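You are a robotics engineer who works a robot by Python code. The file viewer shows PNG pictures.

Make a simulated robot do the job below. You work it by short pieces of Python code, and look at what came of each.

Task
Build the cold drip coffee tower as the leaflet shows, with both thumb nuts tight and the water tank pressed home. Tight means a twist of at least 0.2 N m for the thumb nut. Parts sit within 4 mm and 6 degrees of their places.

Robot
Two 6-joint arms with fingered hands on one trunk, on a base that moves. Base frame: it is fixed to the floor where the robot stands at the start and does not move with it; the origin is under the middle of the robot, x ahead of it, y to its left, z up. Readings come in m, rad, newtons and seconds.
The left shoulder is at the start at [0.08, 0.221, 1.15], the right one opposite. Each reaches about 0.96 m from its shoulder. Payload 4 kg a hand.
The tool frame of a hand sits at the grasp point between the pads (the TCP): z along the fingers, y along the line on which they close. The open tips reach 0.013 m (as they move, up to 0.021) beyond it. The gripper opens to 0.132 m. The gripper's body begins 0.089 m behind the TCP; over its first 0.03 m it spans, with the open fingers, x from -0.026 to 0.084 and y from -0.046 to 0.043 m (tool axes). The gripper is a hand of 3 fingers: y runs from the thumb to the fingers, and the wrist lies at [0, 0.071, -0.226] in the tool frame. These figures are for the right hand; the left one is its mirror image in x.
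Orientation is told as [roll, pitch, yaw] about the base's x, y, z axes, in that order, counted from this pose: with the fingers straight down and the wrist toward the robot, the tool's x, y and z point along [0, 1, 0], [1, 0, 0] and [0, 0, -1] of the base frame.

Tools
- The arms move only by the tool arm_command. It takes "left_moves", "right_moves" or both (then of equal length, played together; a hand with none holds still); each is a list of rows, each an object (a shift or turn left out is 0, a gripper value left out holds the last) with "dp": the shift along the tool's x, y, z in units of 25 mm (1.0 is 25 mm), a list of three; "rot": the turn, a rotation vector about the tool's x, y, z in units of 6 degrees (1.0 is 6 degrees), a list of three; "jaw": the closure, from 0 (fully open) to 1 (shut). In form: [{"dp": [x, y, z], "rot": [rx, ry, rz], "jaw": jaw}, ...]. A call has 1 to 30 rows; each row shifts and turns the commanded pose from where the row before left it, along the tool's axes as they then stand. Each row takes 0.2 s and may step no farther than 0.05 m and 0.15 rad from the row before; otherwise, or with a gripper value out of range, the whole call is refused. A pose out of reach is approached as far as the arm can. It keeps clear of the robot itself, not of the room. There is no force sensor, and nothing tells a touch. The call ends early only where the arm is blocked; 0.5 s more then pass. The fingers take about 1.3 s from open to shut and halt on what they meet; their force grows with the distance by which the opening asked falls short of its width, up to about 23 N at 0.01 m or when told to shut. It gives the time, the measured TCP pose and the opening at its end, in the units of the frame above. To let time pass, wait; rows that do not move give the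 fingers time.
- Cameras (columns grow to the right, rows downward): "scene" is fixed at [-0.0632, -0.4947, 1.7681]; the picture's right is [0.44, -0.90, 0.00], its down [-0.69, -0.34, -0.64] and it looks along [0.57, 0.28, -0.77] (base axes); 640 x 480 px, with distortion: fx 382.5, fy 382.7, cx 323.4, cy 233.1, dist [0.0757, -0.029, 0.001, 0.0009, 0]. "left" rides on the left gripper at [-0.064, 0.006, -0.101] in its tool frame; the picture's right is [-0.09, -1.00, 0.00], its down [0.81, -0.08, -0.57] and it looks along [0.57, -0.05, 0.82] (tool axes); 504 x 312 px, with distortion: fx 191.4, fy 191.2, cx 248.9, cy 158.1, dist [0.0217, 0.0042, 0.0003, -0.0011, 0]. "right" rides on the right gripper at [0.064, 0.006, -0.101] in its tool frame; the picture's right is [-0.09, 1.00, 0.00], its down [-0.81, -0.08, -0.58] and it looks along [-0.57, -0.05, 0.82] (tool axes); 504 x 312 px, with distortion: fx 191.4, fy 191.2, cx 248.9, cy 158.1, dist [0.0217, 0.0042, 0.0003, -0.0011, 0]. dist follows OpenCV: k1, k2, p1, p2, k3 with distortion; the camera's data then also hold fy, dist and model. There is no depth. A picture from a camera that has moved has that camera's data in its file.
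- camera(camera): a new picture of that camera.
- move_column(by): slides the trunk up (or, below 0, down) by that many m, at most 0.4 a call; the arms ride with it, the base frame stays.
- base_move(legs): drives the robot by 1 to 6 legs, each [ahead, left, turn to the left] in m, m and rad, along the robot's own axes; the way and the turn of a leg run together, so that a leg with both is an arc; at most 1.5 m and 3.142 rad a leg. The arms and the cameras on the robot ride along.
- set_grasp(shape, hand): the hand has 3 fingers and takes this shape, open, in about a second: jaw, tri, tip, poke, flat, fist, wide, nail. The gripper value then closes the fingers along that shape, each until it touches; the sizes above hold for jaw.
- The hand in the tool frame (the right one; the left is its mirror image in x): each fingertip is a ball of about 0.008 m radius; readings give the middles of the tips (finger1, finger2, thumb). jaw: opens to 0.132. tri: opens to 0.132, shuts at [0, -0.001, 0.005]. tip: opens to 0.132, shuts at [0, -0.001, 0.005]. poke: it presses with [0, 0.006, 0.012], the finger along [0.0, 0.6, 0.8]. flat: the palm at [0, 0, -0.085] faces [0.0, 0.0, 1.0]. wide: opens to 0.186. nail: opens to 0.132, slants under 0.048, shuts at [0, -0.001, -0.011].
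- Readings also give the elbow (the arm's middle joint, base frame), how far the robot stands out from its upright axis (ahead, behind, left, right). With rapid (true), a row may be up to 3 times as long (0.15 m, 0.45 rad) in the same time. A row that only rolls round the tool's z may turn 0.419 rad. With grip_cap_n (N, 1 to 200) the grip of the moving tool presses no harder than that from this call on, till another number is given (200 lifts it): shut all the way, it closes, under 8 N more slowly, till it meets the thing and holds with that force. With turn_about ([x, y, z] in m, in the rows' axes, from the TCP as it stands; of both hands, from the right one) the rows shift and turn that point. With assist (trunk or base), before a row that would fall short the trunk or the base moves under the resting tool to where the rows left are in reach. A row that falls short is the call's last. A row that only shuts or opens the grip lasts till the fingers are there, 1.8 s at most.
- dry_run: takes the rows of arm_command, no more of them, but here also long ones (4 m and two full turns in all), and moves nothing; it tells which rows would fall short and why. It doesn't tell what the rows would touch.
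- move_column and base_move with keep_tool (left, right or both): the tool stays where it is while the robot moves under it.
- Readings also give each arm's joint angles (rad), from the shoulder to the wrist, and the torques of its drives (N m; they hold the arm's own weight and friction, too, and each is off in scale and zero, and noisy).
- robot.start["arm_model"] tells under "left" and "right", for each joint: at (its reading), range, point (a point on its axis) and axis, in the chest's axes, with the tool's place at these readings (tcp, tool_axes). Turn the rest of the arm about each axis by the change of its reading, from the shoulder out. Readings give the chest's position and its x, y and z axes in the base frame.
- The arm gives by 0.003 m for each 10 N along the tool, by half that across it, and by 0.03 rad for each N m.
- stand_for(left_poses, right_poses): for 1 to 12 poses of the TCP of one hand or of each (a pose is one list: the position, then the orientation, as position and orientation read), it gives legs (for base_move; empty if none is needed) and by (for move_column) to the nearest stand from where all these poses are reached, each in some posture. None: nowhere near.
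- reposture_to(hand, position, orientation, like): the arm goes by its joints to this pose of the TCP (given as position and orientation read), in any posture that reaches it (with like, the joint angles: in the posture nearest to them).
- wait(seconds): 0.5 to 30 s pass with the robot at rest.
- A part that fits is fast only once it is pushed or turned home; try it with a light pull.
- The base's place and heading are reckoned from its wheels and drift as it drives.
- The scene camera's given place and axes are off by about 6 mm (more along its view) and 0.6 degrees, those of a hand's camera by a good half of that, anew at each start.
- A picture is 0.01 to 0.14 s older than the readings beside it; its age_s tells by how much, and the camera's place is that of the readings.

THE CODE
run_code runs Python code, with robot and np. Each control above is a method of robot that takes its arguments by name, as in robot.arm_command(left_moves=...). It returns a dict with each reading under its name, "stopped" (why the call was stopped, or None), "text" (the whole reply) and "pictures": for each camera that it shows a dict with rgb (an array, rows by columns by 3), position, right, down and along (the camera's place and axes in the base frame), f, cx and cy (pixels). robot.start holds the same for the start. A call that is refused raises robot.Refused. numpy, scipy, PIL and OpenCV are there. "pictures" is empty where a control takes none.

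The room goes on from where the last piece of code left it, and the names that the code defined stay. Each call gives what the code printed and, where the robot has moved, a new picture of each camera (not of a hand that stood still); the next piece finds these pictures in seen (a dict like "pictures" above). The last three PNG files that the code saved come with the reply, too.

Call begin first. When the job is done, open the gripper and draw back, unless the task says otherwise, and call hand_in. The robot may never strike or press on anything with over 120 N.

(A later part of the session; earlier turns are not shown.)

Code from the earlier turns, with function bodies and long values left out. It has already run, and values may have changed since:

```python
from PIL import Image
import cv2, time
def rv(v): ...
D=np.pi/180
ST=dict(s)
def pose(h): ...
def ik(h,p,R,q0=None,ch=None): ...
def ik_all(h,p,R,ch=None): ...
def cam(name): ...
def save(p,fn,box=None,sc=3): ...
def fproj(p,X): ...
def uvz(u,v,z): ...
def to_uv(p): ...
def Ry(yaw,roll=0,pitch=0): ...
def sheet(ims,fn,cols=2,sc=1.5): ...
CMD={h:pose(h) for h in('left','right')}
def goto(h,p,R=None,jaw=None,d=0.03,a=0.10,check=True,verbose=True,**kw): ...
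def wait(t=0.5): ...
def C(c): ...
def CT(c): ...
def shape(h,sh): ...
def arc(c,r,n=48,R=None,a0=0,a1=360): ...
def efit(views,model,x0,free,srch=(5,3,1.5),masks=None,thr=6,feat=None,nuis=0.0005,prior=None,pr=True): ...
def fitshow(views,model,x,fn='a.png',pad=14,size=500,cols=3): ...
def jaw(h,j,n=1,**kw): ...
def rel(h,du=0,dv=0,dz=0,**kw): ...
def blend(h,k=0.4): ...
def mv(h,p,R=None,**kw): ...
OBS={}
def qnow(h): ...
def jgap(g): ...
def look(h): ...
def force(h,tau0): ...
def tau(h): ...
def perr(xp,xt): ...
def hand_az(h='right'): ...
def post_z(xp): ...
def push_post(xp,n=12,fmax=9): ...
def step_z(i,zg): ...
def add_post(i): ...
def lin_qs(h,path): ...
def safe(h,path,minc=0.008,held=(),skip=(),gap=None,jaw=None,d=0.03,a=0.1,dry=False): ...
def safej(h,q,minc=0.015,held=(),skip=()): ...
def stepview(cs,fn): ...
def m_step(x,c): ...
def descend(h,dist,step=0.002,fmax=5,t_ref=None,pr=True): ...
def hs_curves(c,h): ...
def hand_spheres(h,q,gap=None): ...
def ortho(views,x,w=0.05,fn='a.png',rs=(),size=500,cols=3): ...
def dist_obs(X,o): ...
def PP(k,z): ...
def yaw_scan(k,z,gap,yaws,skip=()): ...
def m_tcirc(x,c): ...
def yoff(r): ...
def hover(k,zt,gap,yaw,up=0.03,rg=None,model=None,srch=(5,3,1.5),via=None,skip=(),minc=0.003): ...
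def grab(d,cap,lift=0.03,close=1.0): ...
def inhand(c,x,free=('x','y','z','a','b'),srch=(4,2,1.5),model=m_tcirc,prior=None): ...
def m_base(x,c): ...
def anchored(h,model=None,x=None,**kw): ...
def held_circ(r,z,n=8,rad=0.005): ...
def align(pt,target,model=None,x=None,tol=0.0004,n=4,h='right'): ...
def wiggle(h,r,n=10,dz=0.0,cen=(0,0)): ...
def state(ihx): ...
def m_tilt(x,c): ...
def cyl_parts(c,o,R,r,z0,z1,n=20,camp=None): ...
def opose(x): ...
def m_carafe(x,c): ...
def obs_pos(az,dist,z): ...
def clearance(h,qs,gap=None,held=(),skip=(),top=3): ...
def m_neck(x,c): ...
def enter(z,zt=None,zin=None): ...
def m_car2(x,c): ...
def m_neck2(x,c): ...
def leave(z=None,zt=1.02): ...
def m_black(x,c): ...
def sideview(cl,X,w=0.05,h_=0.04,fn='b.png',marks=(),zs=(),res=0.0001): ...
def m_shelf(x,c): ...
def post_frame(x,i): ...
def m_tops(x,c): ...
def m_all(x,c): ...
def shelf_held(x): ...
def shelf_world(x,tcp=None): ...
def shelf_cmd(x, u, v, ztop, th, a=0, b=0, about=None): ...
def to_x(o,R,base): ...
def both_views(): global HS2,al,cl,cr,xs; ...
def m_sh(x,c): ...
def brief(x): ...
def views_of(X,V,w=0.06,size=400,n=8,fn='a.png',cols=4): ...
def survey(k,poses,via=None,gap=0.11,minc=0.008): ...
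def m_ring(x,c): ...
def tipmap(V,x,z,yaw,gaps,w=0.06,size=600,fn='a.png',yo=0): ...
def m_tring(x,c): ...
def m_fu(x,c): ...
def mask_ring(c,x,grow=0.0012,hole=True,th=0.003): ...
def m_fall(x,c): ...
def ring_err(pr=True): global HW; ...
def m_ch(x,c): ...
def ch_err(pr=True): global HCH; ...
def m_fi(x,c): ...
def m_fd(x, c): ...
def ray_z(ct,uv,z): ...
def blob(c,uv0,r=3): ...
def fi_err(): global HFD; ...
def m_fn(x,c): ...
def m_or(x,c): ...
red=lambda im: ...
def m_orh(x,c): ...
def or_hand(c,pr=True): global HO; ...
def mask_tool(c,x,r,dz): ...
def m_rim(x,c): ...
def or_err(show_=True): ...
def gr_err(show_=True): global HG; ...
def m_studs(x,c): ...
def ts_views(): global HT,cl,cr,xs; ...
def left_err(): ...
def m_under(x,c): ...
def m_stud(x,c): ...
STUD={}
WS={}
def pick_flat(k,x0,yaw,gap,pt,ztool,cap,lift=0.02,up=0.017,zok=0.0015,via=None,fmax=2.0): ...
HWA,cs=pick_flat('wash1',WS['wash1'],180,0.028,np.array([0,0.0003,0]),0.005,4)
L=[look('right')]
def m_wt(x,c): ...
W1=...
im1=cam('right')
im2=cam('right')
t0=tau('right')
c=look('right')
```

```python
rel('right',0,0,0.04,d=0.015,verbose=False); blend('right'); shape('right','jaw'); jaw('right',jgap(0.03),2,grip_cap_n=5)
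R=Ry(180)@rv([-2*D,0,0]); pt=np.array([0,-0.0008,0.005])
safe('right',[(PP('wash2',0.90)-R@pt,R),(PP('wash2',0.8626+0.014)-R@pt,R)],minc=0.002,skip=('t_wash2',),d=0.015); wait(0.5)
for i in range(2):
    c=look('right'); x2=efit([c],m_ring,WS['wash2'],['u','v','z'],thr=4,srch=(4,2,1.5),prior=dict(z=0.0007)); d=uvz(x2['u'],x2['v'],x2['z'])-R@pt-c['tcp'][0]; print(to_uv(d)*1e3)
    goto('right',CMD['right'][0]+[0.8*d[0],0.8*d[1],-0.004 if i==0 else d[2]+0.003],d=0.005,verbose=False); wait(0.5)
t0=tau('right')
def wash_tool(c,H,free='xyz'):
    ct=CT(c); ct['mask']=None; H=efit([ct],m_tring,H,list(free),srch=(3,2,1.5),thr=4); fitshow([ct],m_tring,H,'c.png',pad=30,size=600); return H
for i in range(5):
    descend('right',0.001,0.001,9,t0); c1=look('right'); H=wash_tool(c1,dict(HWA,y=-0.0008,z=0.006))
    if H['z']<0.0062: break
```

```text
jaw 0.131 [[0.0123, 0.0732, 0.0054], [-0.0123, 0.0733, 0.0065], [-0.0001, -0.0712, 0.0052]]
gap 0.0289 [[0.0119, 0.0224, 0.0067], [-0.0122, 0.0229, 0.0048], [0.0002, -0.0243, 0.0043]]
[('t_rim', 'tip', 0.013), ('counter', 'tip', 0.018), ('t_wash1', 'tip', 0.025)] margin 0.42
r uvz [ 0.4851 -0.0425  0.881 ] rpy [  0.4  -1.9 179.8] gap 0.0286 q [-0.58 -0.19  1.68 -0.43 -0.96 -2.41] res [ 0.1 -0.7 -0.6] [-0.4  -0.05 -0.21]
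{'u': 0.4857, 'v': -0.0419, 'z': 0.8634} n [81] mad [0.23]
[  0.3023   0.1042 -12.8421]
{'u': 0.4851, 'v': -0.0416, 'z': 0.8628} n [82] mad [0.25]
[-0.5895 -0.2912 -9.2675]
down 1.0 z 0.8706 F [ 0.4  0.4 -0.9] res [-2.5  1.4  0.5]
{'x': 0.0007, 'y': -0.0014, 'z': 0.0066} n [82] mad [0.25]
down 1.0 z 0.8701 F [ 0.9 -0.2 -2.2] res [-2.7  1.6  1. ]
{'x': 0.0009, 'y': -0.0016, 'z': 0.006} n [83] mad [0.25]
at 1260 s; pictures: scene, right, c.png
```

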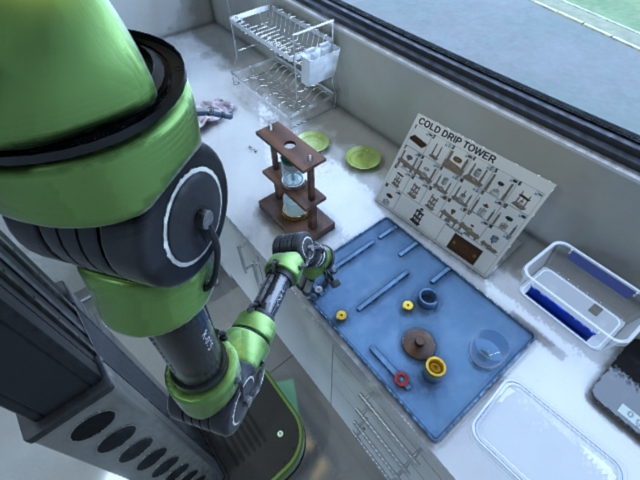

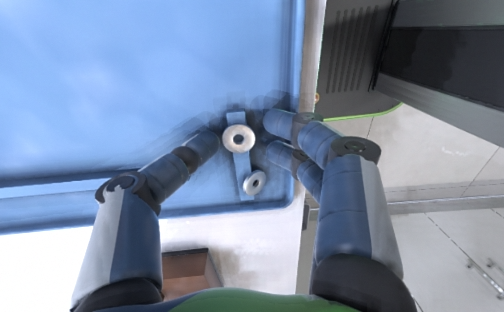

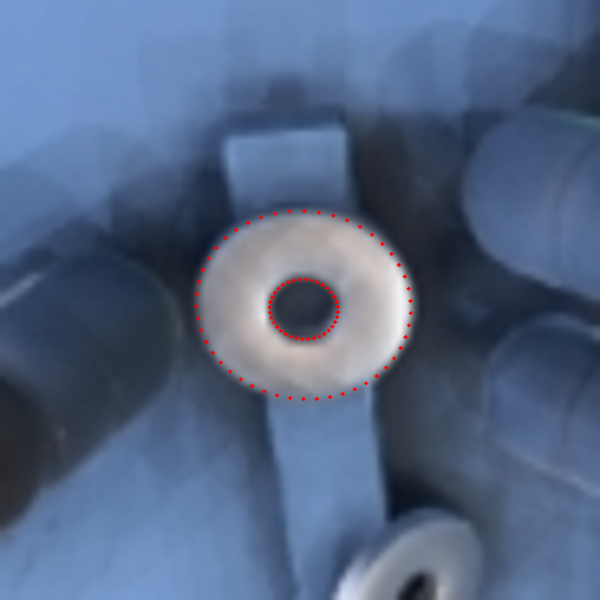

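```python
rel('right',0,0,0.001,verbose=False); wait(0.5); print(force('right',t0)); L=[look('right')]
jaw('right',1.0,4,grip_cap_n=3); 
for i in range(2): wait(1.0); print(ST['right_fingertips'],force('right',t0))
L.append(look('right'))
for dz in(0.003,0.008):
    rel('right',0,0,dz,d=0.008,verbose=False); wait(0.5); print(ST['right_fingertips']); L.append(look('right'))
    if ST['right_finger_gap']<0.006: break
sheet([c['rgb'][85:185,185:305] for c in L],'b.png',4,4)
```

```text
[-0.2  0.1 -0.2]
gap 0.0122 [[0.0122, 0.0155, 0.0063], [-0.0117, 0.0146, 0.005], [0.0005, -0.0158, 0.0049]]
[[0.0122, 0.0155, 0.0063], [-0.0117, 0.0146, 0.005], [0.0005, -0.0158, 0.0049]] [ 0.4  0.1 -1.7]
[[0.0122, 0.0155, 0.0063], [-0.0117, 0.0146, 0.005], [0.0005, -0.0158, 0.0049]] [ 0.4  0.4 -1.8]
[[0.0119, 0.0114, 0.0052], [-0.0117, 0.0129, 0.0043], [0.0, -0.0115, 0.0027]]
[[0.0119, 0.0114, 0.0052], [-0.0117, 0.0129, 0.0043], [0.0, -0.0115, 0.0027]]
at 1267 s; pictures: scene, right, b.png
```

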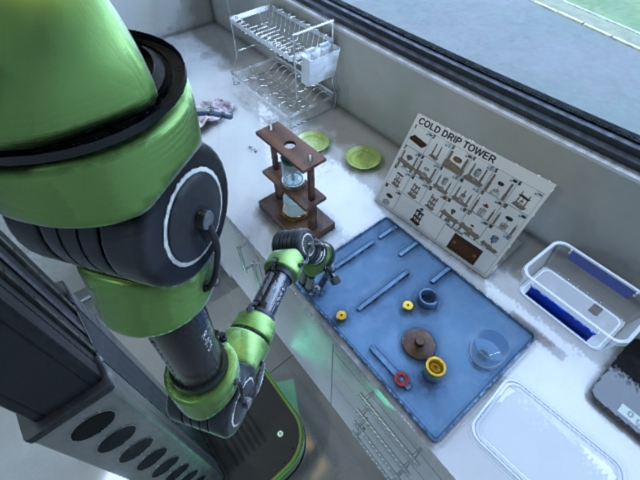

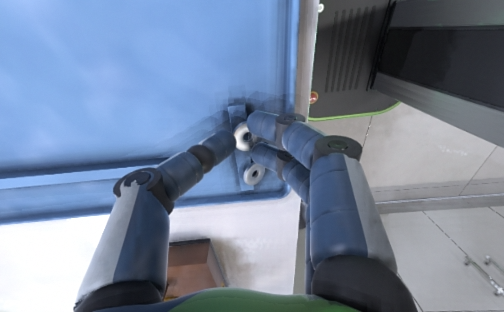

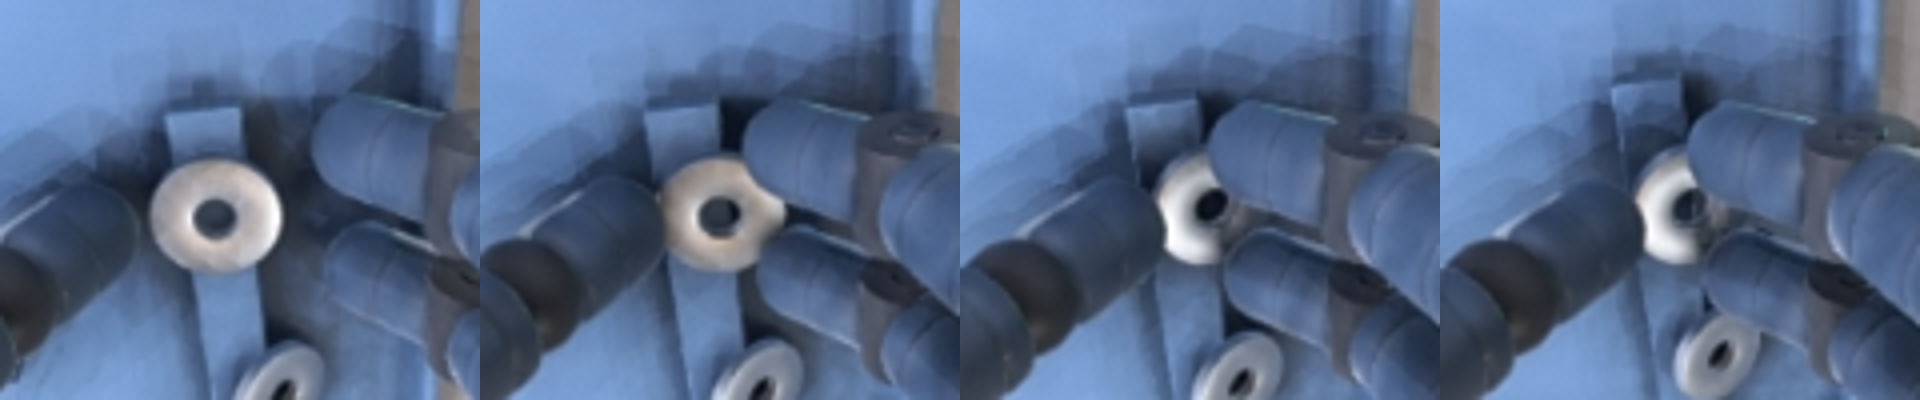

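```python
import inspect
print(HWA, WS)
c=look('right'); s=cam('scene')
Image.fromarray(c['rgb']).resize((1512,936),Image.BICUBIC).save('a.png'); Image.fromarray(s['rgb']).resize((1280,960),Image.BICUBIC).save('b.png')
print(ST['right_fingertips'], to_uv(pose('right')[0]))
```

```text
{'x': 4.969310614865596e-05, 'y': -3.992260518261083e-05, 'z': 0.005960827962587748, 'r': 0.010973794609712529, 'ri': 0.003492762653177209, 'a': 0, 'b': 0, '_off': array([[0., 0., 0.]])} {'wash1': {'u': 0.485918823581162, 'v': 0.0035312511040109886, 'z': 0.8623387040892156, 'r': 0.010973794609712529, 'ri': 0.003492762653177209}, 'wash2': {'u': 0.4856335101524942, 'v': -0.04175016570272071, 'z': 0.8628646624645016, 'r': 0.010973794609712529, 'ri': 0.003492762653177209}}
[[0.0119, 0.0114, 0.0052], [-0.0117, 0.0129, 0.0043], [0.0, -0.0115, 0.0027]] [ 0.4837 -0.0412  0.8823]
at 1267 s; pictures: a.png, b.png
```

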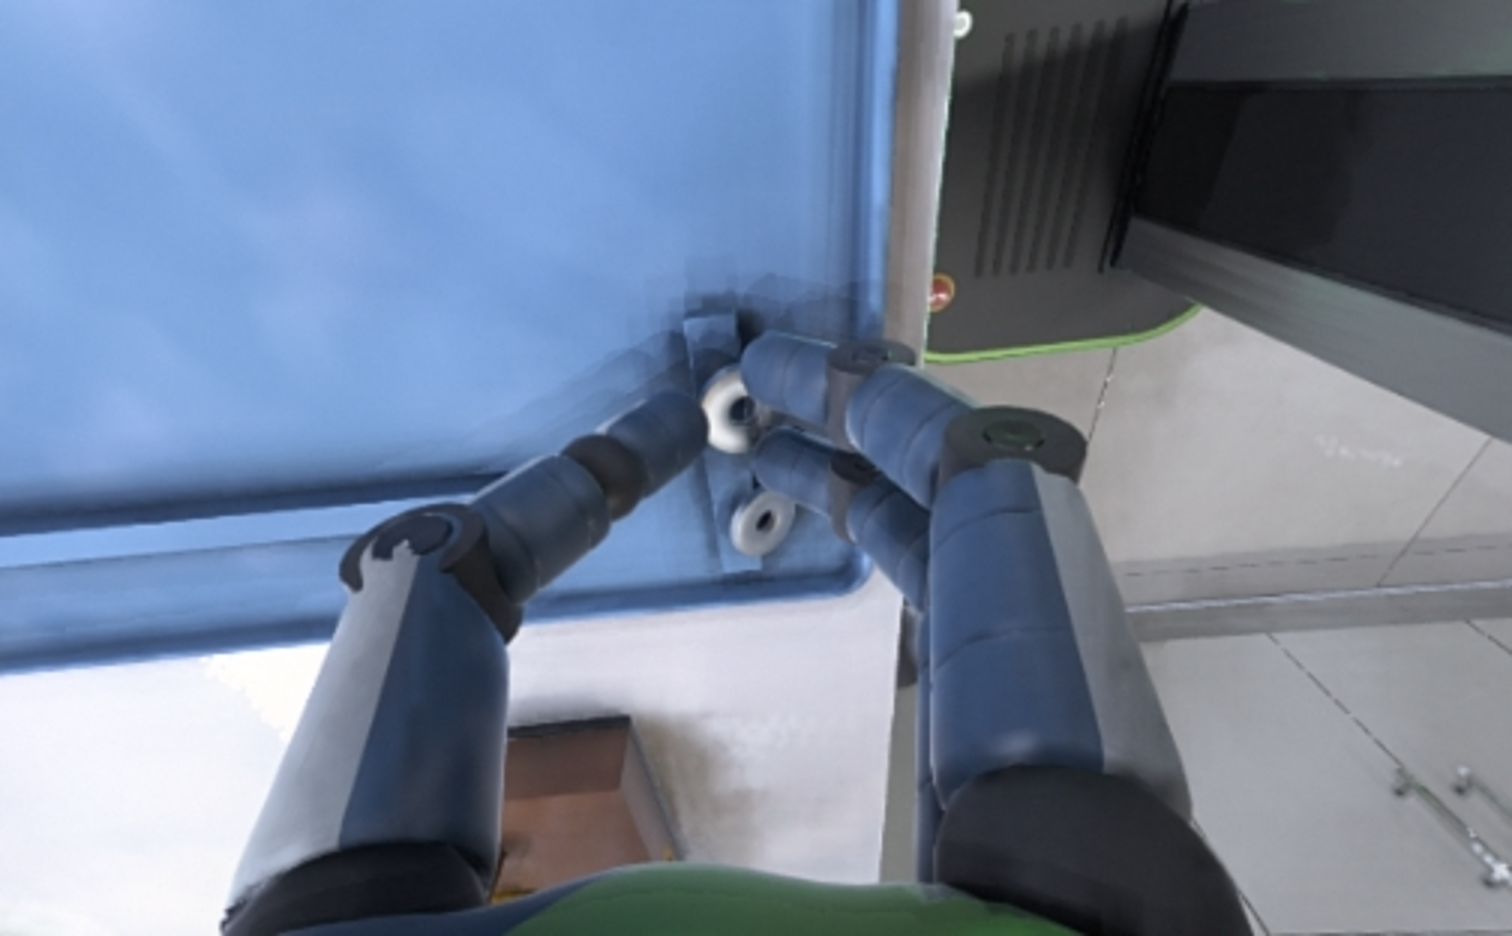

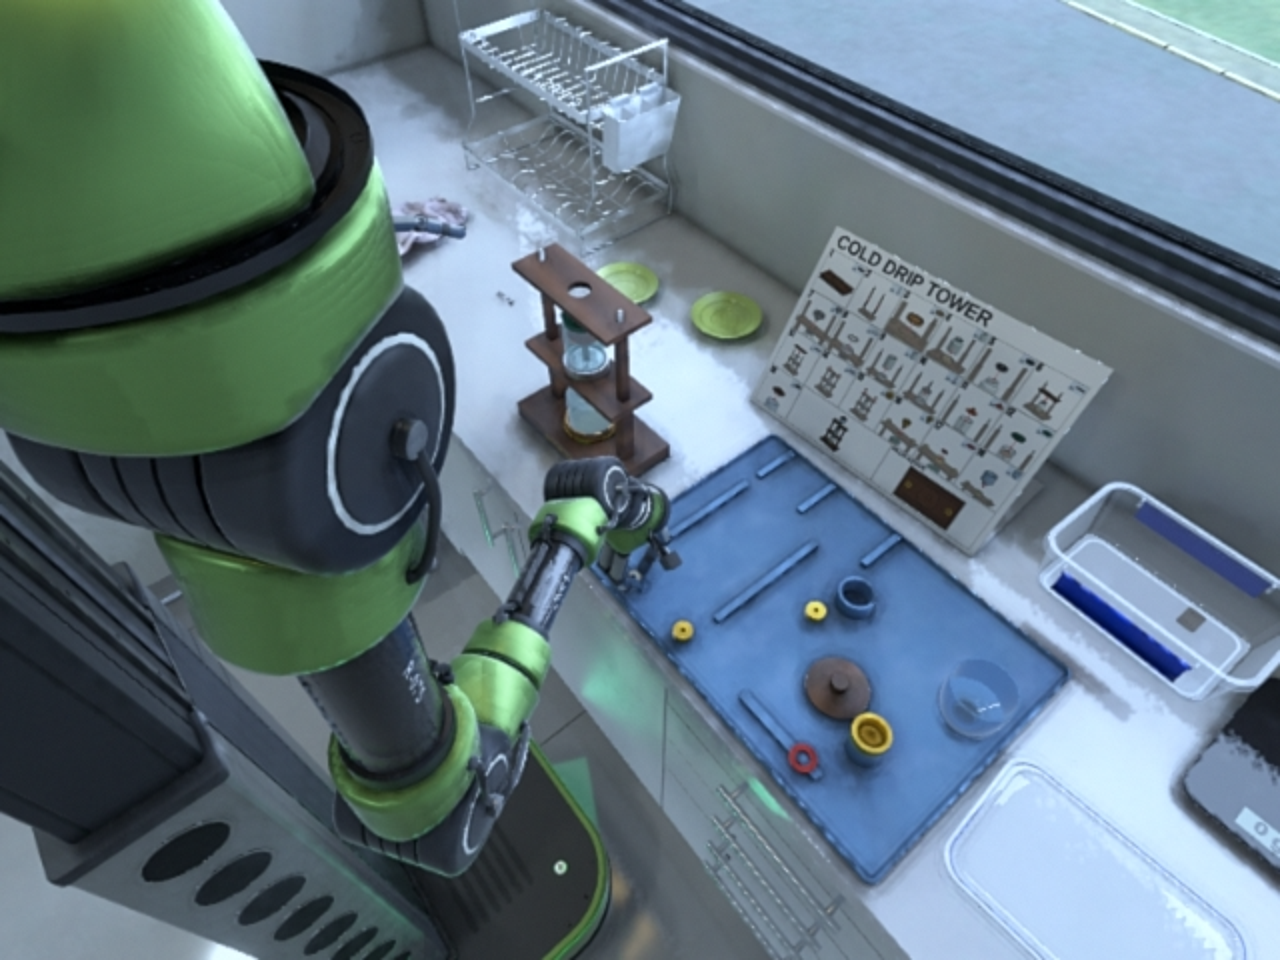

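```python
R=CMD['right'][1]
goto('right',uvz(0.56,-0.085,0.882),R,d=0.008); blend('right'); wait(0.5); c1=look('right'); print(ST['right_fingertips'])
t0=tau('right')
ok=descend('right',0.012,0.004,2.0,t0); c2=look('right')
sheet([c['rgb'][85:185,185:305] for c in(c1,c2)],'b.png',2,5)
```

```text
r uvz [ 0.5578 -0.0839  0.8837] rpy [  0.2  -2.1 179.8] gap 0.0103 q [-0.36 -0.06  1.57 -0.29 -0.9  -2.66] res [-2.2  1.1  1.7] [-0.01  0.08 -0.14]
[[0.0119, 0.0114, 0.0052], [-0.0117, 0.0129, 0.0043], [0.0, -0.0115, 0.0027]]
down 4.0 z 0.8783 F [ 0.1 -0.1 -0.1] res [-0.7  0.4 -0.4]
down 8.0 z 0.8739 F [ 0.3 -0.2 -0.4] res [-0.5  0.9 -0.8]
down 12.0 z 0.8713 F [0.  0.2 0.3] res [-0.7 -0.2  0.6]
at 1274 s; pictures: scene, right, b.png
```

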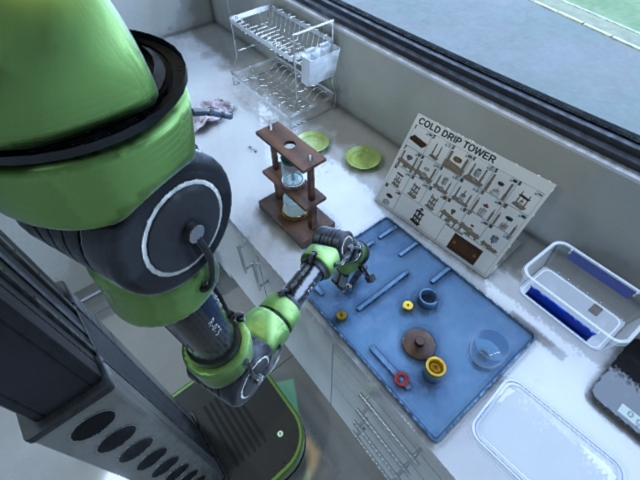

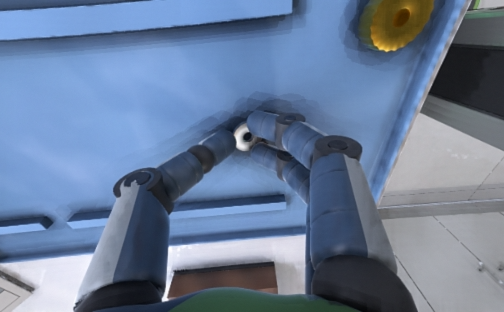

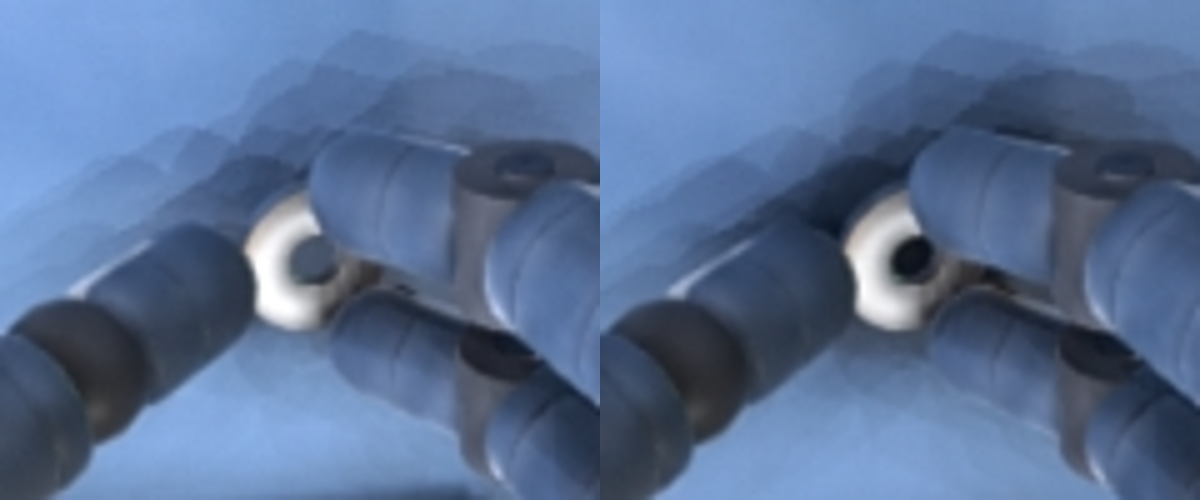

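```python
ok=descend('right',0.002,0.002,2.0,t0)
jaw('right',jgap(0.024),3); jaw('right',jgap(0.04),3); wait(0.5); c1=look('right')
rel('right',0,0,0.03,d=0.01); wait(0.5); c2=look('right')
sheet([c['rgb'][85:205,185:305] for c in(c1,c2)],'b.png',2,5)
```

```text
down 2.0 z 0.8686 F [ 0.9 -0.5 -3.4] res [-1.   0.4 -0.1]
gap 0.0241 [[0.0114, 0.0203, 0.0053], [-0.0119, 0.0201, 0.0041], [0.0002, -0.0225, 0.0048]]
gap 0.0419 [[0.0118, 0.0279, 0.0046], [-0.0116, 0.0287, 0.0051], [-0.0005, -0.0319, 0.0034]]
r uvz [ 0.5568 -0.0838  0.8979] rpy [  0.3  -2.1 179.8] gap 0.0402 q [-0.36 -0.07  1.62 -0.28 -0.94 -2.68] res [-2.3  0.7 -0.8] [-0.12  0.05 -0.02]
at 1282 s; pictures: scene, right, b.png
```

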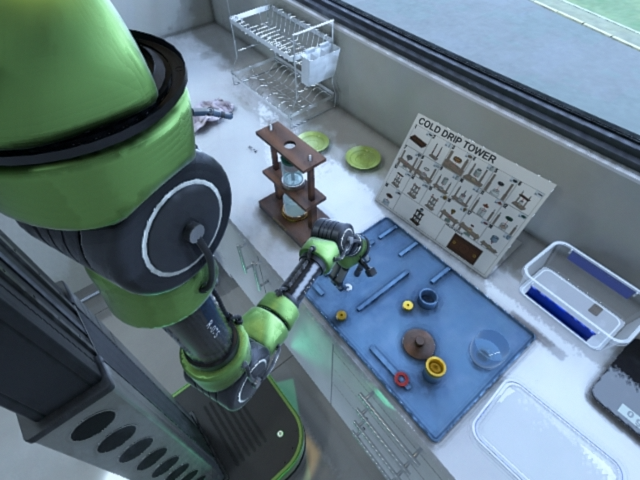

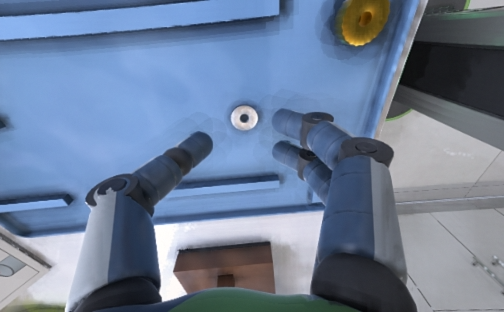

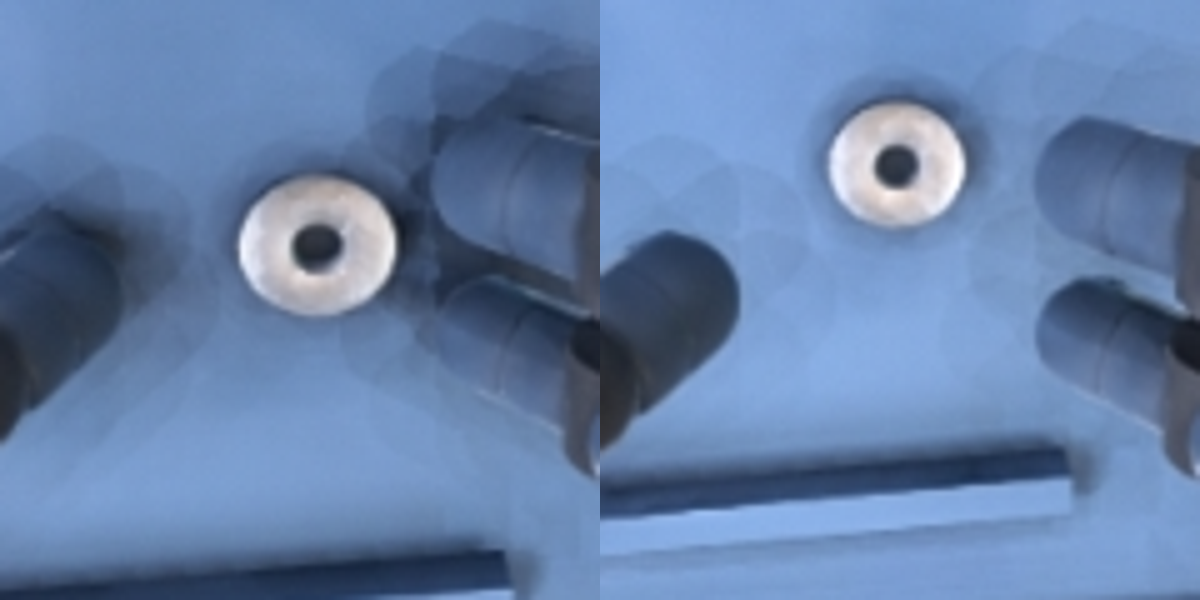

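```python
x0=dict(u=0.556,v=-0.085,z=0.8565,r=0.011,ri=0.0035)
W2=efit([c1,c2],m_ring,x0,['u','v','z'],srch=(5,3,1.5),thr=4,prior=dict(z=0.0005)); fitshow([c1,c2],m_ring,W2,'a.png')
shape('right','nail')
jaw('right',jgap(0.032),3,grip_cap_n=5)
goto('right',uvz(W2['u'],W2['v'],0.875),Ry(178),d=0.01); wait(0.6); c=look('right')
ct=CT(c); ct['mask']=None
Image.fromarray(c['rgb'][40:260,130:380]).resize((1000,880),Image.BICUBIC).save('b.png'); print(ST['right_fingertips'])
```

```text
{'u': 0.555, 'v': -0.0839, 'z': 0.8561} n [84, 84] mad [0.14, 0.13]
nail 0.1298 [[0.0125, 0.0716, 0.0063], [-0.0125, 0.0734, 0.005], [-0.0003, -0.0718, 0.0042]]
gap 0.0327 [[0.0126, 0.0237, -0.0112], [-0.012, 0.024, -0.0114], [0.0, -0.0257, -0.0123]]
r uvz [ 0.5553 -0.0816  0.875 ] rpy [  0.1   0.  178.3] gap 0.0327 q [-0.38 -0.09  1.56 -0.35 -0.85 -2.58] res [ 0.3  2.4 -0. ] [-0.06  0.    0.34]
[[0.0126, 0.0237, -0.0112], [-0.012, 0.024, -0.0114], [0.0, -0.0257, -0.0123]]
at 1287 s; pictures: scene, right, a.png, b.png
```

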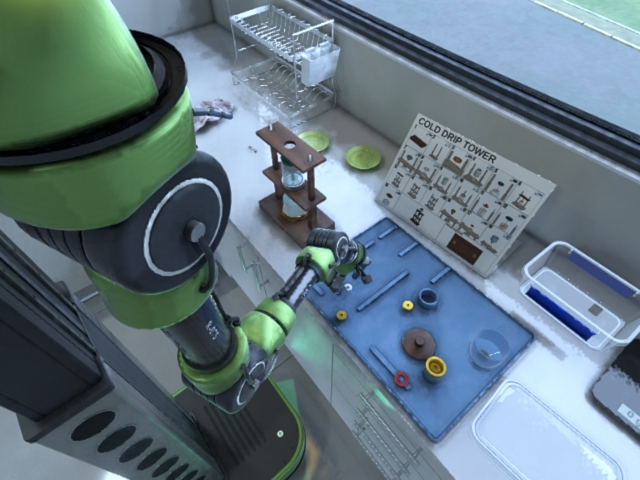

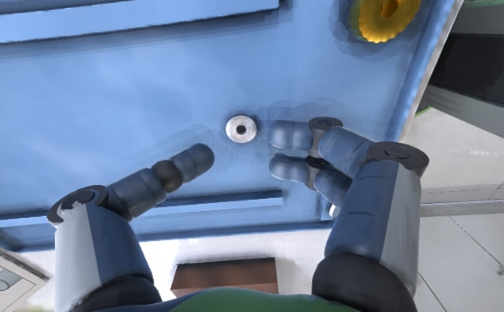

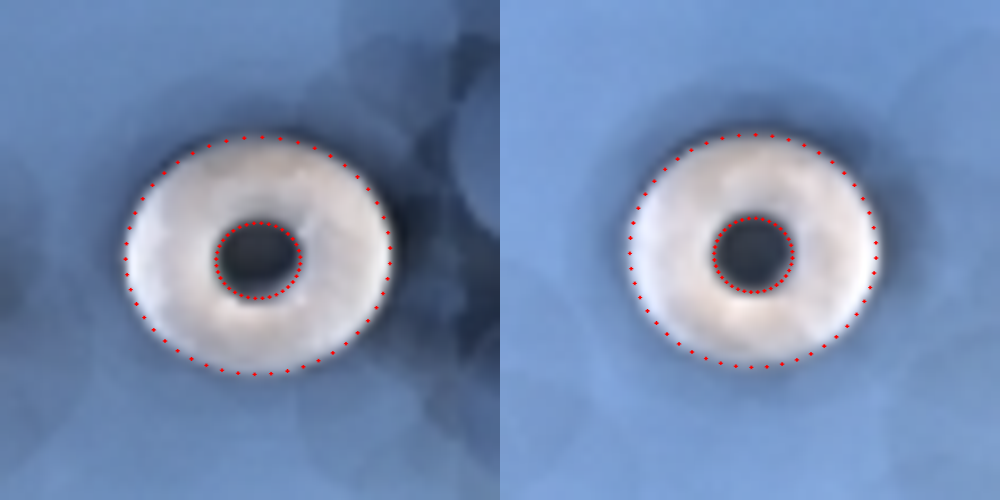

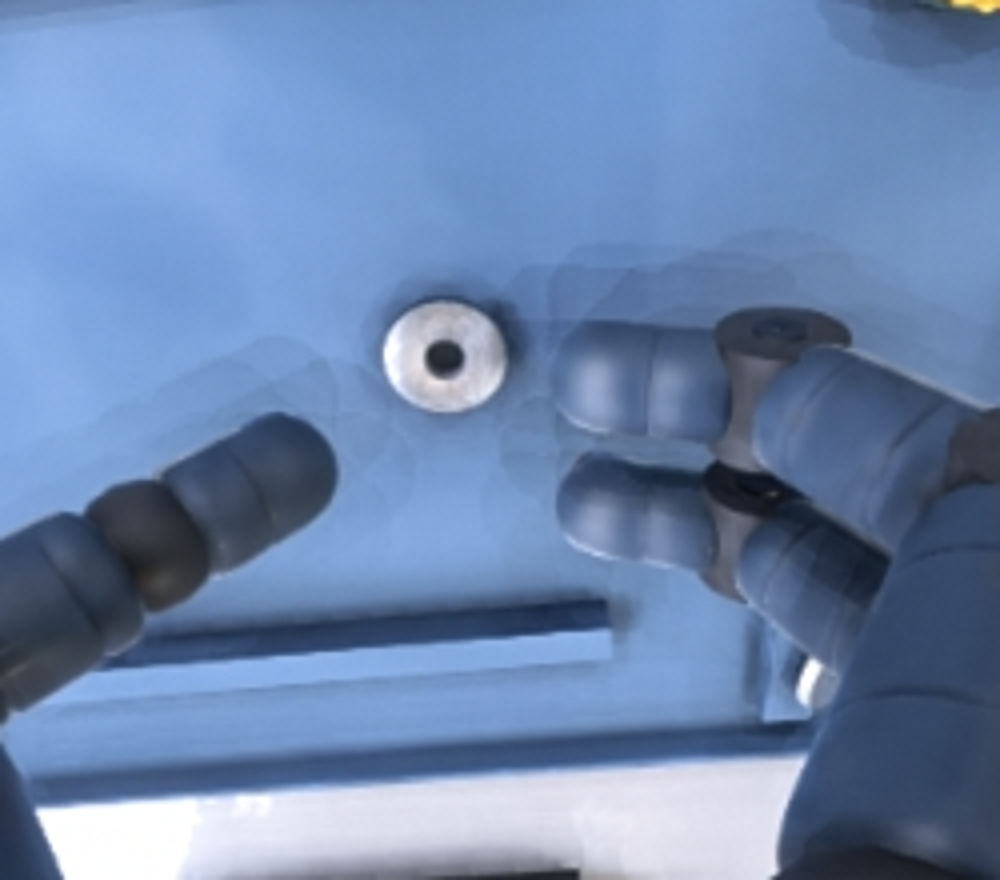

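```python
R=Ry(178)
def centre_on(x0,pt,dz):
    c=look('right'); x2=efit([c],m_ring,x0,['u','v','z'],thr=4,srch=(4,2,1.5),prior=dict(z=0.0005)); d=uvz(x2['u'],x2['v'],0)-CMD['right'][1]@pt-c['tcp'][0]; d[2]=0; print(to_uv(d)*1e3)
    goto('right',CMD['right'][0]+[0.8*d[0],0.8*d[1],dz],verbose=False,d=0.005); wait(0.5)
pt=np.array([0,0.0,0])
centre_on(W2,pt,-0.007); centre_on(W2,pt,-0.005); centre_on(W2,pt,-0.003)
t0=tau('right'); ok=descend('right',0.009,0.0015,3.0,t0); c1=look('right'); print(ST['right_fingertips'])
H=wash_tool(c1,dict(x=0,y=0,z=-0.002,r=0.011,ri=0.0035,a=0,b=0))
Image.fromarray(c1['rgb'][90:220,150:340]).resize((1140,780),Image.BICUBIC).save('b.png')
```

```text
{'u': 0.5554, 'v': -0.0838, 'z': 0.8559} n [84] mad [0.13]
[ 0.2324 -1.4306  0.    ]
{'u': 0.5543, 'v': -0.085, 'z': 0.8559} n [84] mad [0.13]
[0.004  0.3922 0.    ]
{'u': 0.5552, 'v': -0.0846, 'z': 0.8557} n [84] mad [0.13]
[-0.134  0.29   0.   ]
down 1.5 z 0.8587 F [ 0.6 -0.2 -0.7] res [-1.6  0.2  0.2]
down 3.0 z 0.856 F [-0.7  0.   2.2] res [-1.  -1.9 -1. ]
down 4.5 z 0.8564 F [ 0.4 -0.1 -1. ] res [-0.7  0.7  0.9]
down 6.0 z 0.8544 F [-0.7  0.2  1.1] res [0.  0.3 0.4]
down 7.5 z 0.8524 F [-0.4  0.1 -0.2] res [ 1.1  0.2 -0.1]
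down 9.0 z 0.8527 F [-0.4  1.2 -4.3] res [1.3 0.3 1.7]
[[0.0126, 0.0237, -0.0112], [-0.012, 0.024, -0.0114], [0.0, -0.0257, -0.0123]]
{'x': 0.0007, 'y': 0.0005, 'z': -0.0032} n [84] mad [0.13]
at 1297 s; pictures: scene, right, c.png, b.png
```

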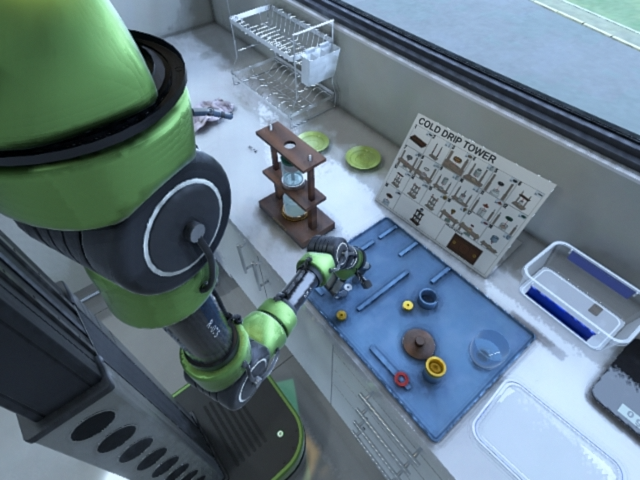

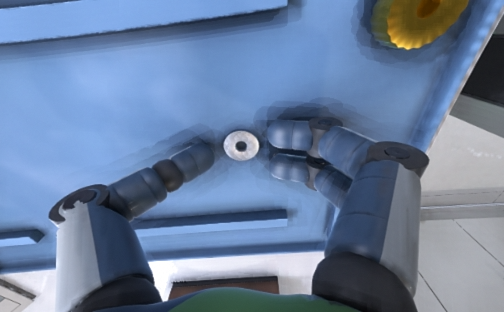

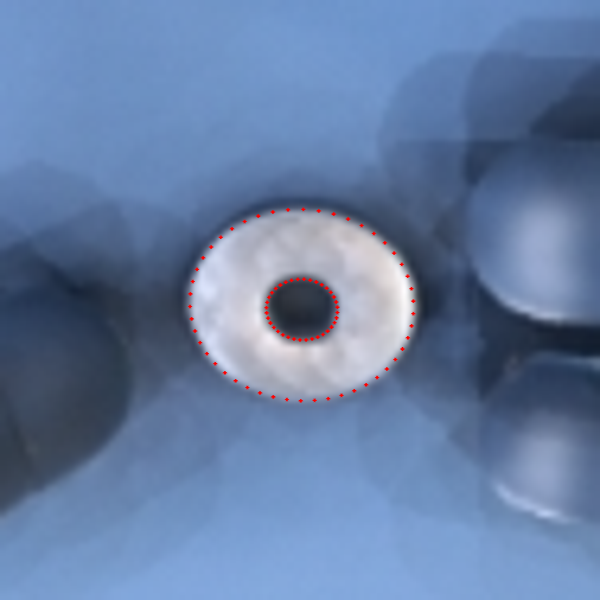

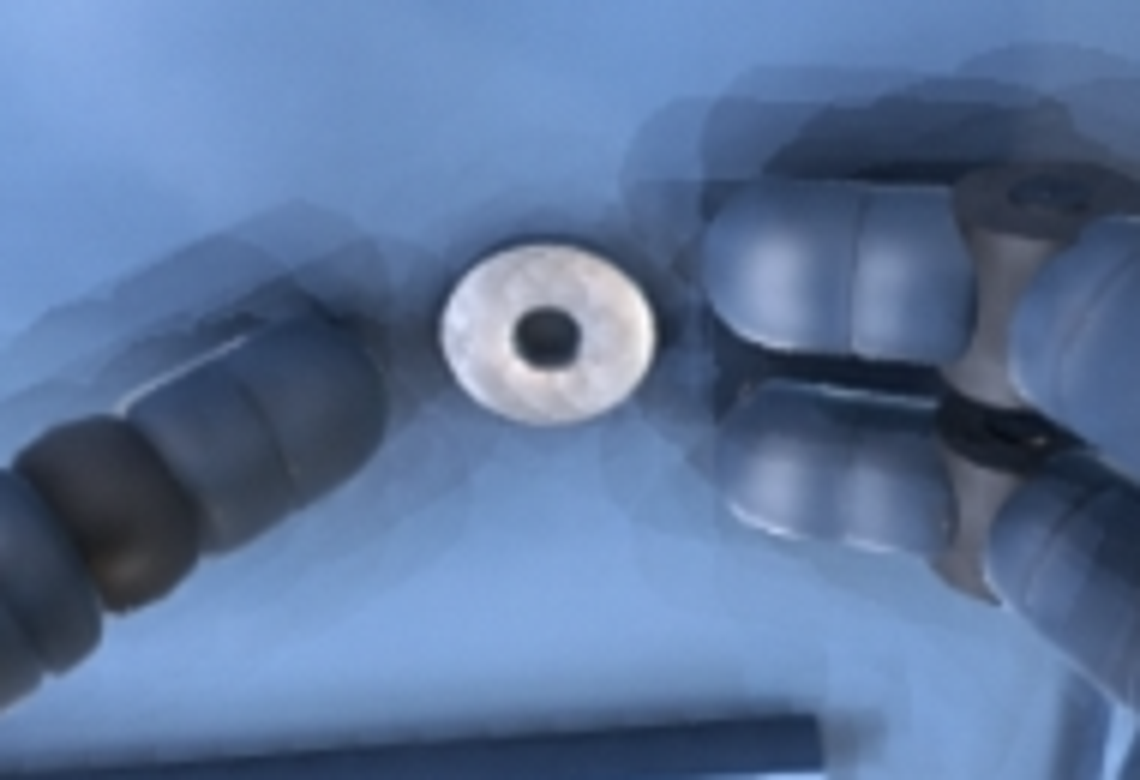

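```python
jaw('right',1.0,4,grip_cap_n=5); wait(0.5); c2=look('right'); print(force('right',t0))
rel('right',0,0,0.012,d=0.006); wait(0.5); c3=look('right'); print(ST['right_fingertips'])
sheet([c['rgb'][105:205,185:305] for c in(c1,c2,c3)],'b.png',3,5)
```

```text
gap 0.0092 [[0.0122, 0.012, -0.0112], [-0.0121, 0.0121, -0.0105], [0.0005, -0.0135, -0.013]]
[ 0.8 -0.3 -4.7]
r uvz [ 0.5542 -0.0841  0.8627] rpy [  0.   -0.1 178.3] gap 0.0082 q [-0.38 -0.08  1.52 -0.36 -0.81 -2.57] res [-1.   0.5 -0.3] [0.   0.06 0.34]
[[0.0122, 0.012, -0.0112], [-0.0121, 0.0121, -0.0105], [0.0, -0.0125, -0.0118]]
at 1301 s; pictures: scene, right, b.png
```

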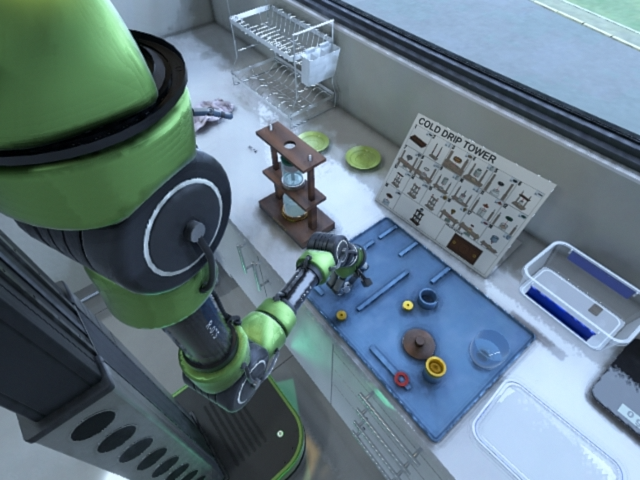

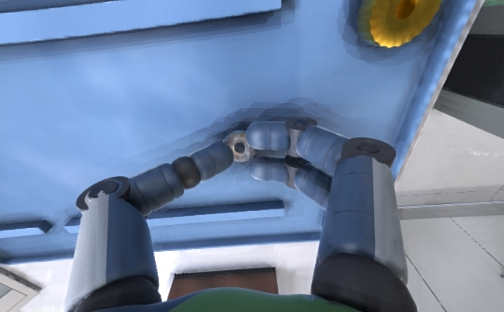

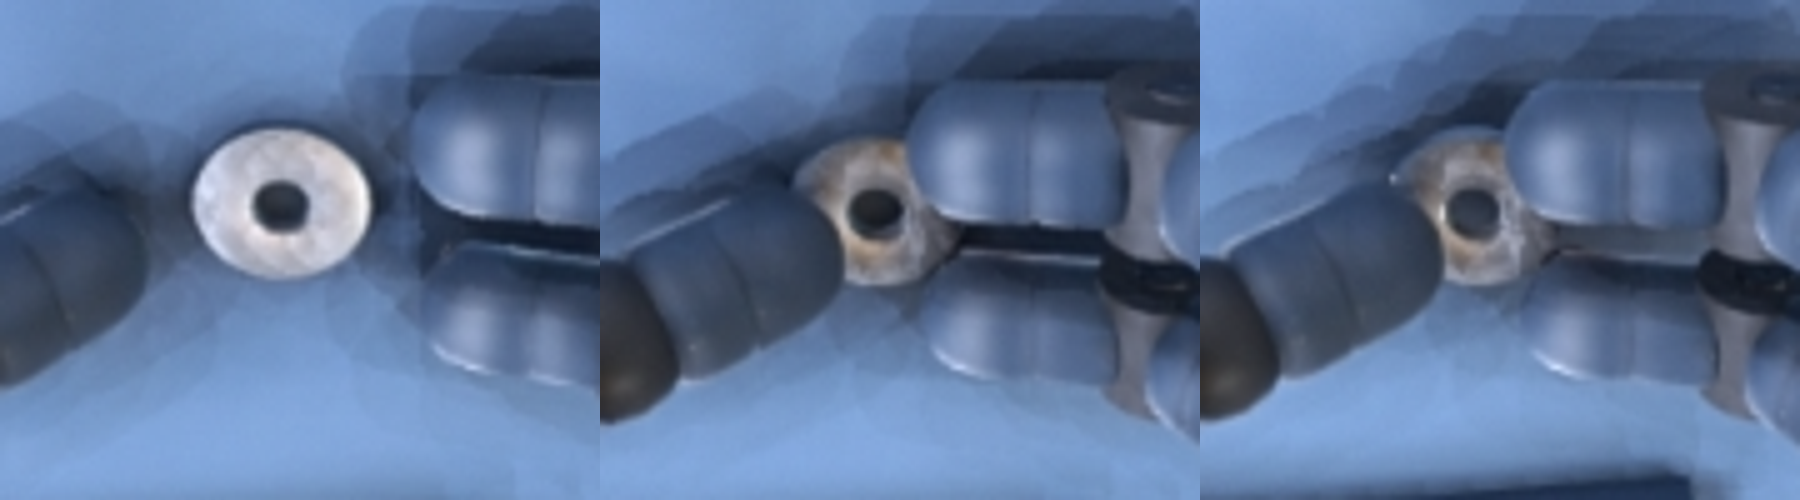

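```python
rel('right',0,0,0.02,d=0.008); wait(1.0); c4=look('right'); print(ST['right_fingertips'])
def wmask(c):
    m=np.ones(c['rgb'].shape[:2],np.uint8); ct=CT(c)
    T=np.array(ST['right_fingertips'])
    for i,t in enumerate(T):
        for k in range(4):
            X=t+np.array([0,(1 if i<2 else -1)*0.005*k,0]); uv,z=fproj(ct,X); cv2.circle(m,(int(round(uv[0])),int(round(uv[1]))),int(round(ct['f']*0.0085/z)),0,-1)
    return m
ct=CT(c4); ct['mask']=wmask(c4)
H0=dict(x=0,y=0,z=-0.004,r=0.011,ri=0.0035,a=0,b=0)
HW=efit([ct],m_tring,H0,list('xyzab'),srch=(3,2,1.5),thr=4,prior=dict(z=0.002,a=0.2,b=0.2))
fitshow([ct],m_tring,HW,'c.png',pad=20,size=800)
sheet([c['rgb'][120:180,205:275] for c in(c3,c4)],'b.png',2,10)
```

```text
r uvz [ 0.5543 -0.0843  0.8845] rpy [  0.   -0.1 178.3] gap 0.0082 q [-0.38 -0.09  1.59 -0.34 -0.87 -2.6 ] res [-0.8  0.2  1.5] [0.   0.06 0.34]
[[0.0122, 0.012, -0.0112], [-0.0121, 0.0121, -0.0105], [0.0, -0.0125, -0.0118]]
{'x': 0.0002, 'y': -0.0006, 'z': -0.0037, 'a': 0.0034, 'b': -0.0226} n [59] mad [0.22]
at 1303 s; pictures: scene, right, c.png, b.png
```

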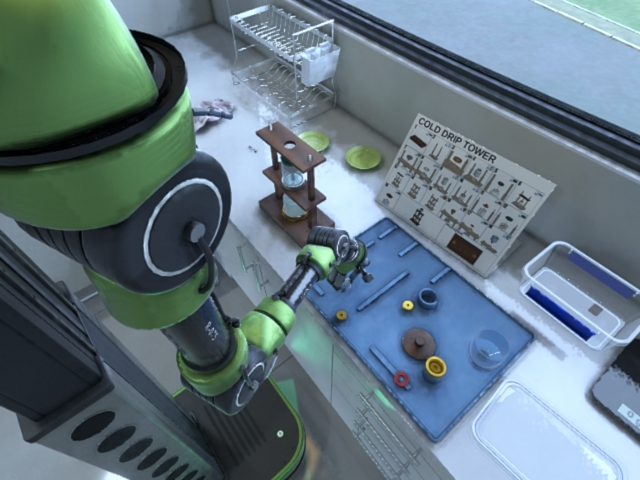

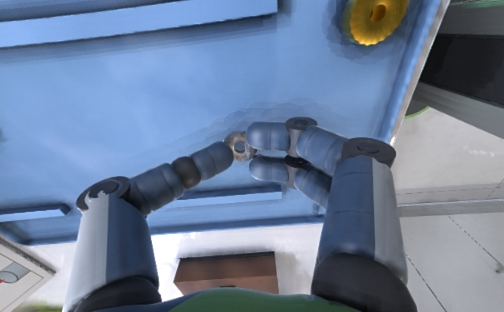

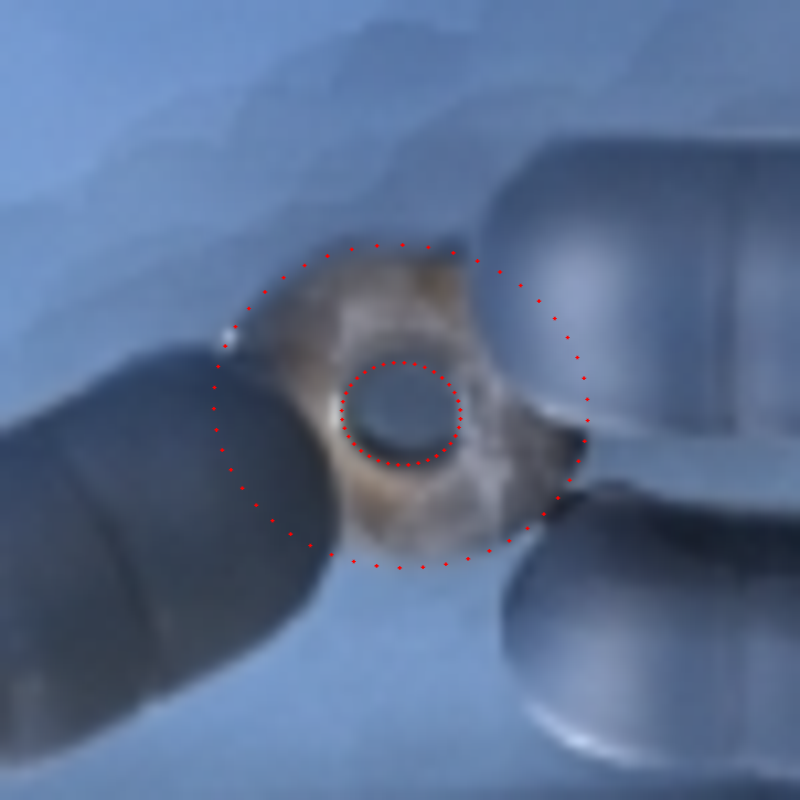

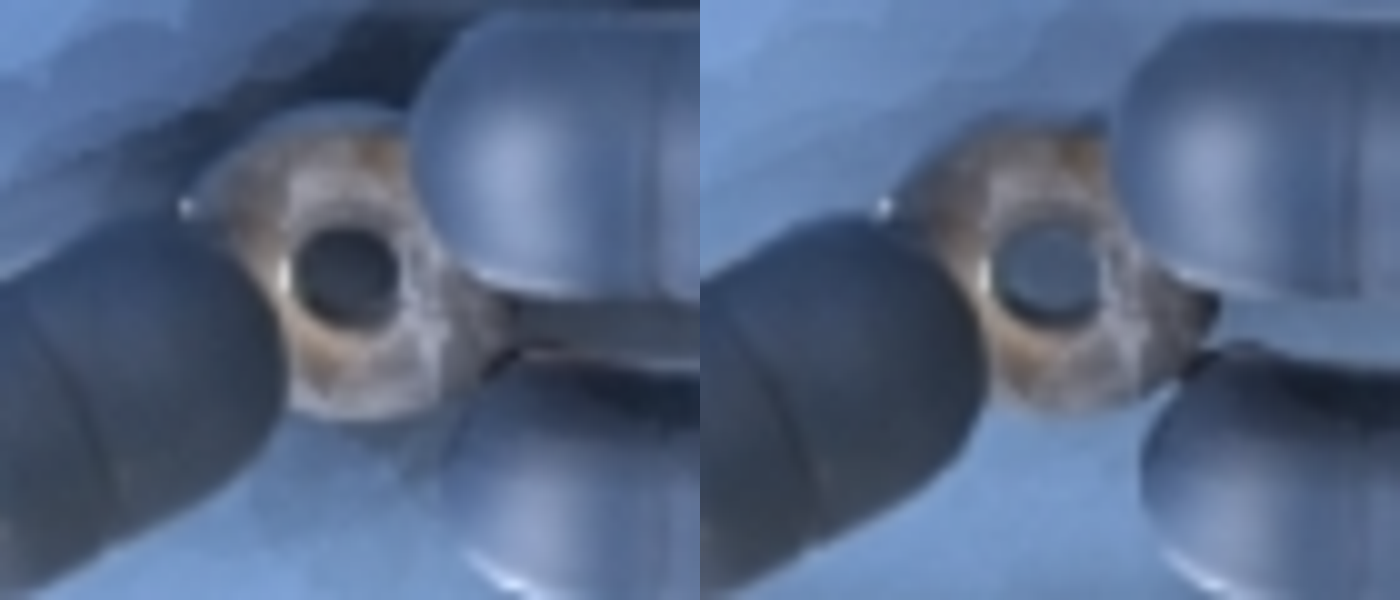

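```python
OBS.pop('t_wash2',None)
print({k:brief(v) for k,v in STUD.items()})
for yaw in (150,160,170,180,190,200):
    for s in (1,-1):
        try:
            qs=ik_all('right',uvz(STUD[s]['u'],STUD[s]['v'],1.15),Ry(yaw))
            q=ik('right',uvz(STUD[s]['u'],STUD[s]['v'],1.15),Ry(yaw),qnow('right'))
            print(yaw,s,q if not hasattr(q,'round') else q.round(2))
        except Exception as e: print(yaw,s,'err',e)
```

```text
{1: {'u': 0.6012, 'v': 0.304, 'z': 1.1546, 'r': 0.0027}, -1: {'u': 0.6038, 'v': 0.1343, 'z': 1.1534, 'r': 0.0027}}
150 1 (array([-0.9682,  0.9235,  0.    ,  0.8238, -0.6975, -1.6577, -1.7436]), np.float64(1.1999360371092673e-08))
150 -1 (array([-0.7841,  0.5187,  0.    ,  1.5617, -0.6909, -1.8029, -2.0941]), np.float64(1.2169148728876232e-14))
160 1 (array([-0.9651,  0.8713,  0.    ,  0.9243, -0.6702, -1.5847, -1.9089]), np.float64(8.939209885842857e-10))
160 -1 (array([-0.7761,  0.49  ,  0.    ,  1.6099, -0.6265, -1.7211, -2.2336]), np.float64(1.4416229919697093e-08))
170 1 (array([-0.9587,  0.8268,  0.    ,  1.0088, -0.6222, -1.5105, -2.0729]), np.float64(8.380593866251988e-11))
170 -1 (array([-0.7639,  0.4641,  0.    ,  1.6528, -0.5468, -1.6463, -2.3771]), np.float64(6.281148281744963e-09))
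180 1 (array([-0.949 ,  0.7892,  0.    ,  1.0794, -0.5548, -1.4393, -2.239 ]), np.float64(1.156775088772167e-11))
180 -1 (array([-0.7479,  0.4419,  0.    ,  1.6892, -0.4527, -1.5808, -2.5261]), np.float64(3.1635452281235085e-09))
190 1 (array([-0.9361,  0.7582,  0.    ,  1.137 , -0.4693, -1.3747, -2.4096]), np.float64(2.4882025885558546e-12))
190 -1 (array([-0.7283,  0.424 ,  0.    ,  1.7182, -0.3456, -1.5272, -2.6811]), np.float64(6.870476253372599e-09))
200 1 (array([-0.9204,  0.7339,  0.    ,  1.1818, -0.3672, -1.32  , -2.5862]), np.float64(6.310284830729044e-13))
200 -1 (array([-0.706 ,  0.4111,  0.    ,  1.739 , -0.2278, -1.4877, -2.8418]), np.float64(4.684438013939143e-08))
at 1303 s; pictures: none, as the robot has not moved
```

```python
S=STUD[1]
safe('right',[(uvz(0.555,-0.084,1.0),Ry(178)),(uvz(0.55,0.0,1.2),Ry(175)),(uvz(S['u'],S['v'],1.2),Ry(175)),(uvz(S['u'],S['v'],1.172),Ry(175))],d=0.02,gap=0.01,minc=0.002)
wait(0.8); c=look('right'); cl=look('left'); print(ST['right_fingertips'])
Image.fromarray(c['rgb'][60:220,150:340]).resize((1140,960),Image.BICUBIC).save('a.png')
sideview(cl,uvz(S['u'],S['v'],1.16),0.04,0.03,'b.png',marks=(0.003,0.011),zs=(1.139,1.1546));
```

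```text
[('stud1', 'tip', 0.008), ('topshelf', 'tip', 0.02), ('postu1', 'tip', 0.031)] margin 0.19
r uvz [0.5985 0.3042 1.1737] rpy [ -0.1   0.2 175.4] gap 0.0081 q [-0.96  0.8   1.13 -0.59 -1.53 -2.2 ] res [-2.7  0.1  1.7] [ 0.1  -0.18  0.42]
[[0.0117, 0.0112, -0.0097], [-0.0117, 0.0126, -0.0106], [0.0, -0.0125, -0.0118]]
picture right = [-0.7033 -0.7109  0.    ]
at 1313 s; pictures: scene, right, a.png, b.png
```

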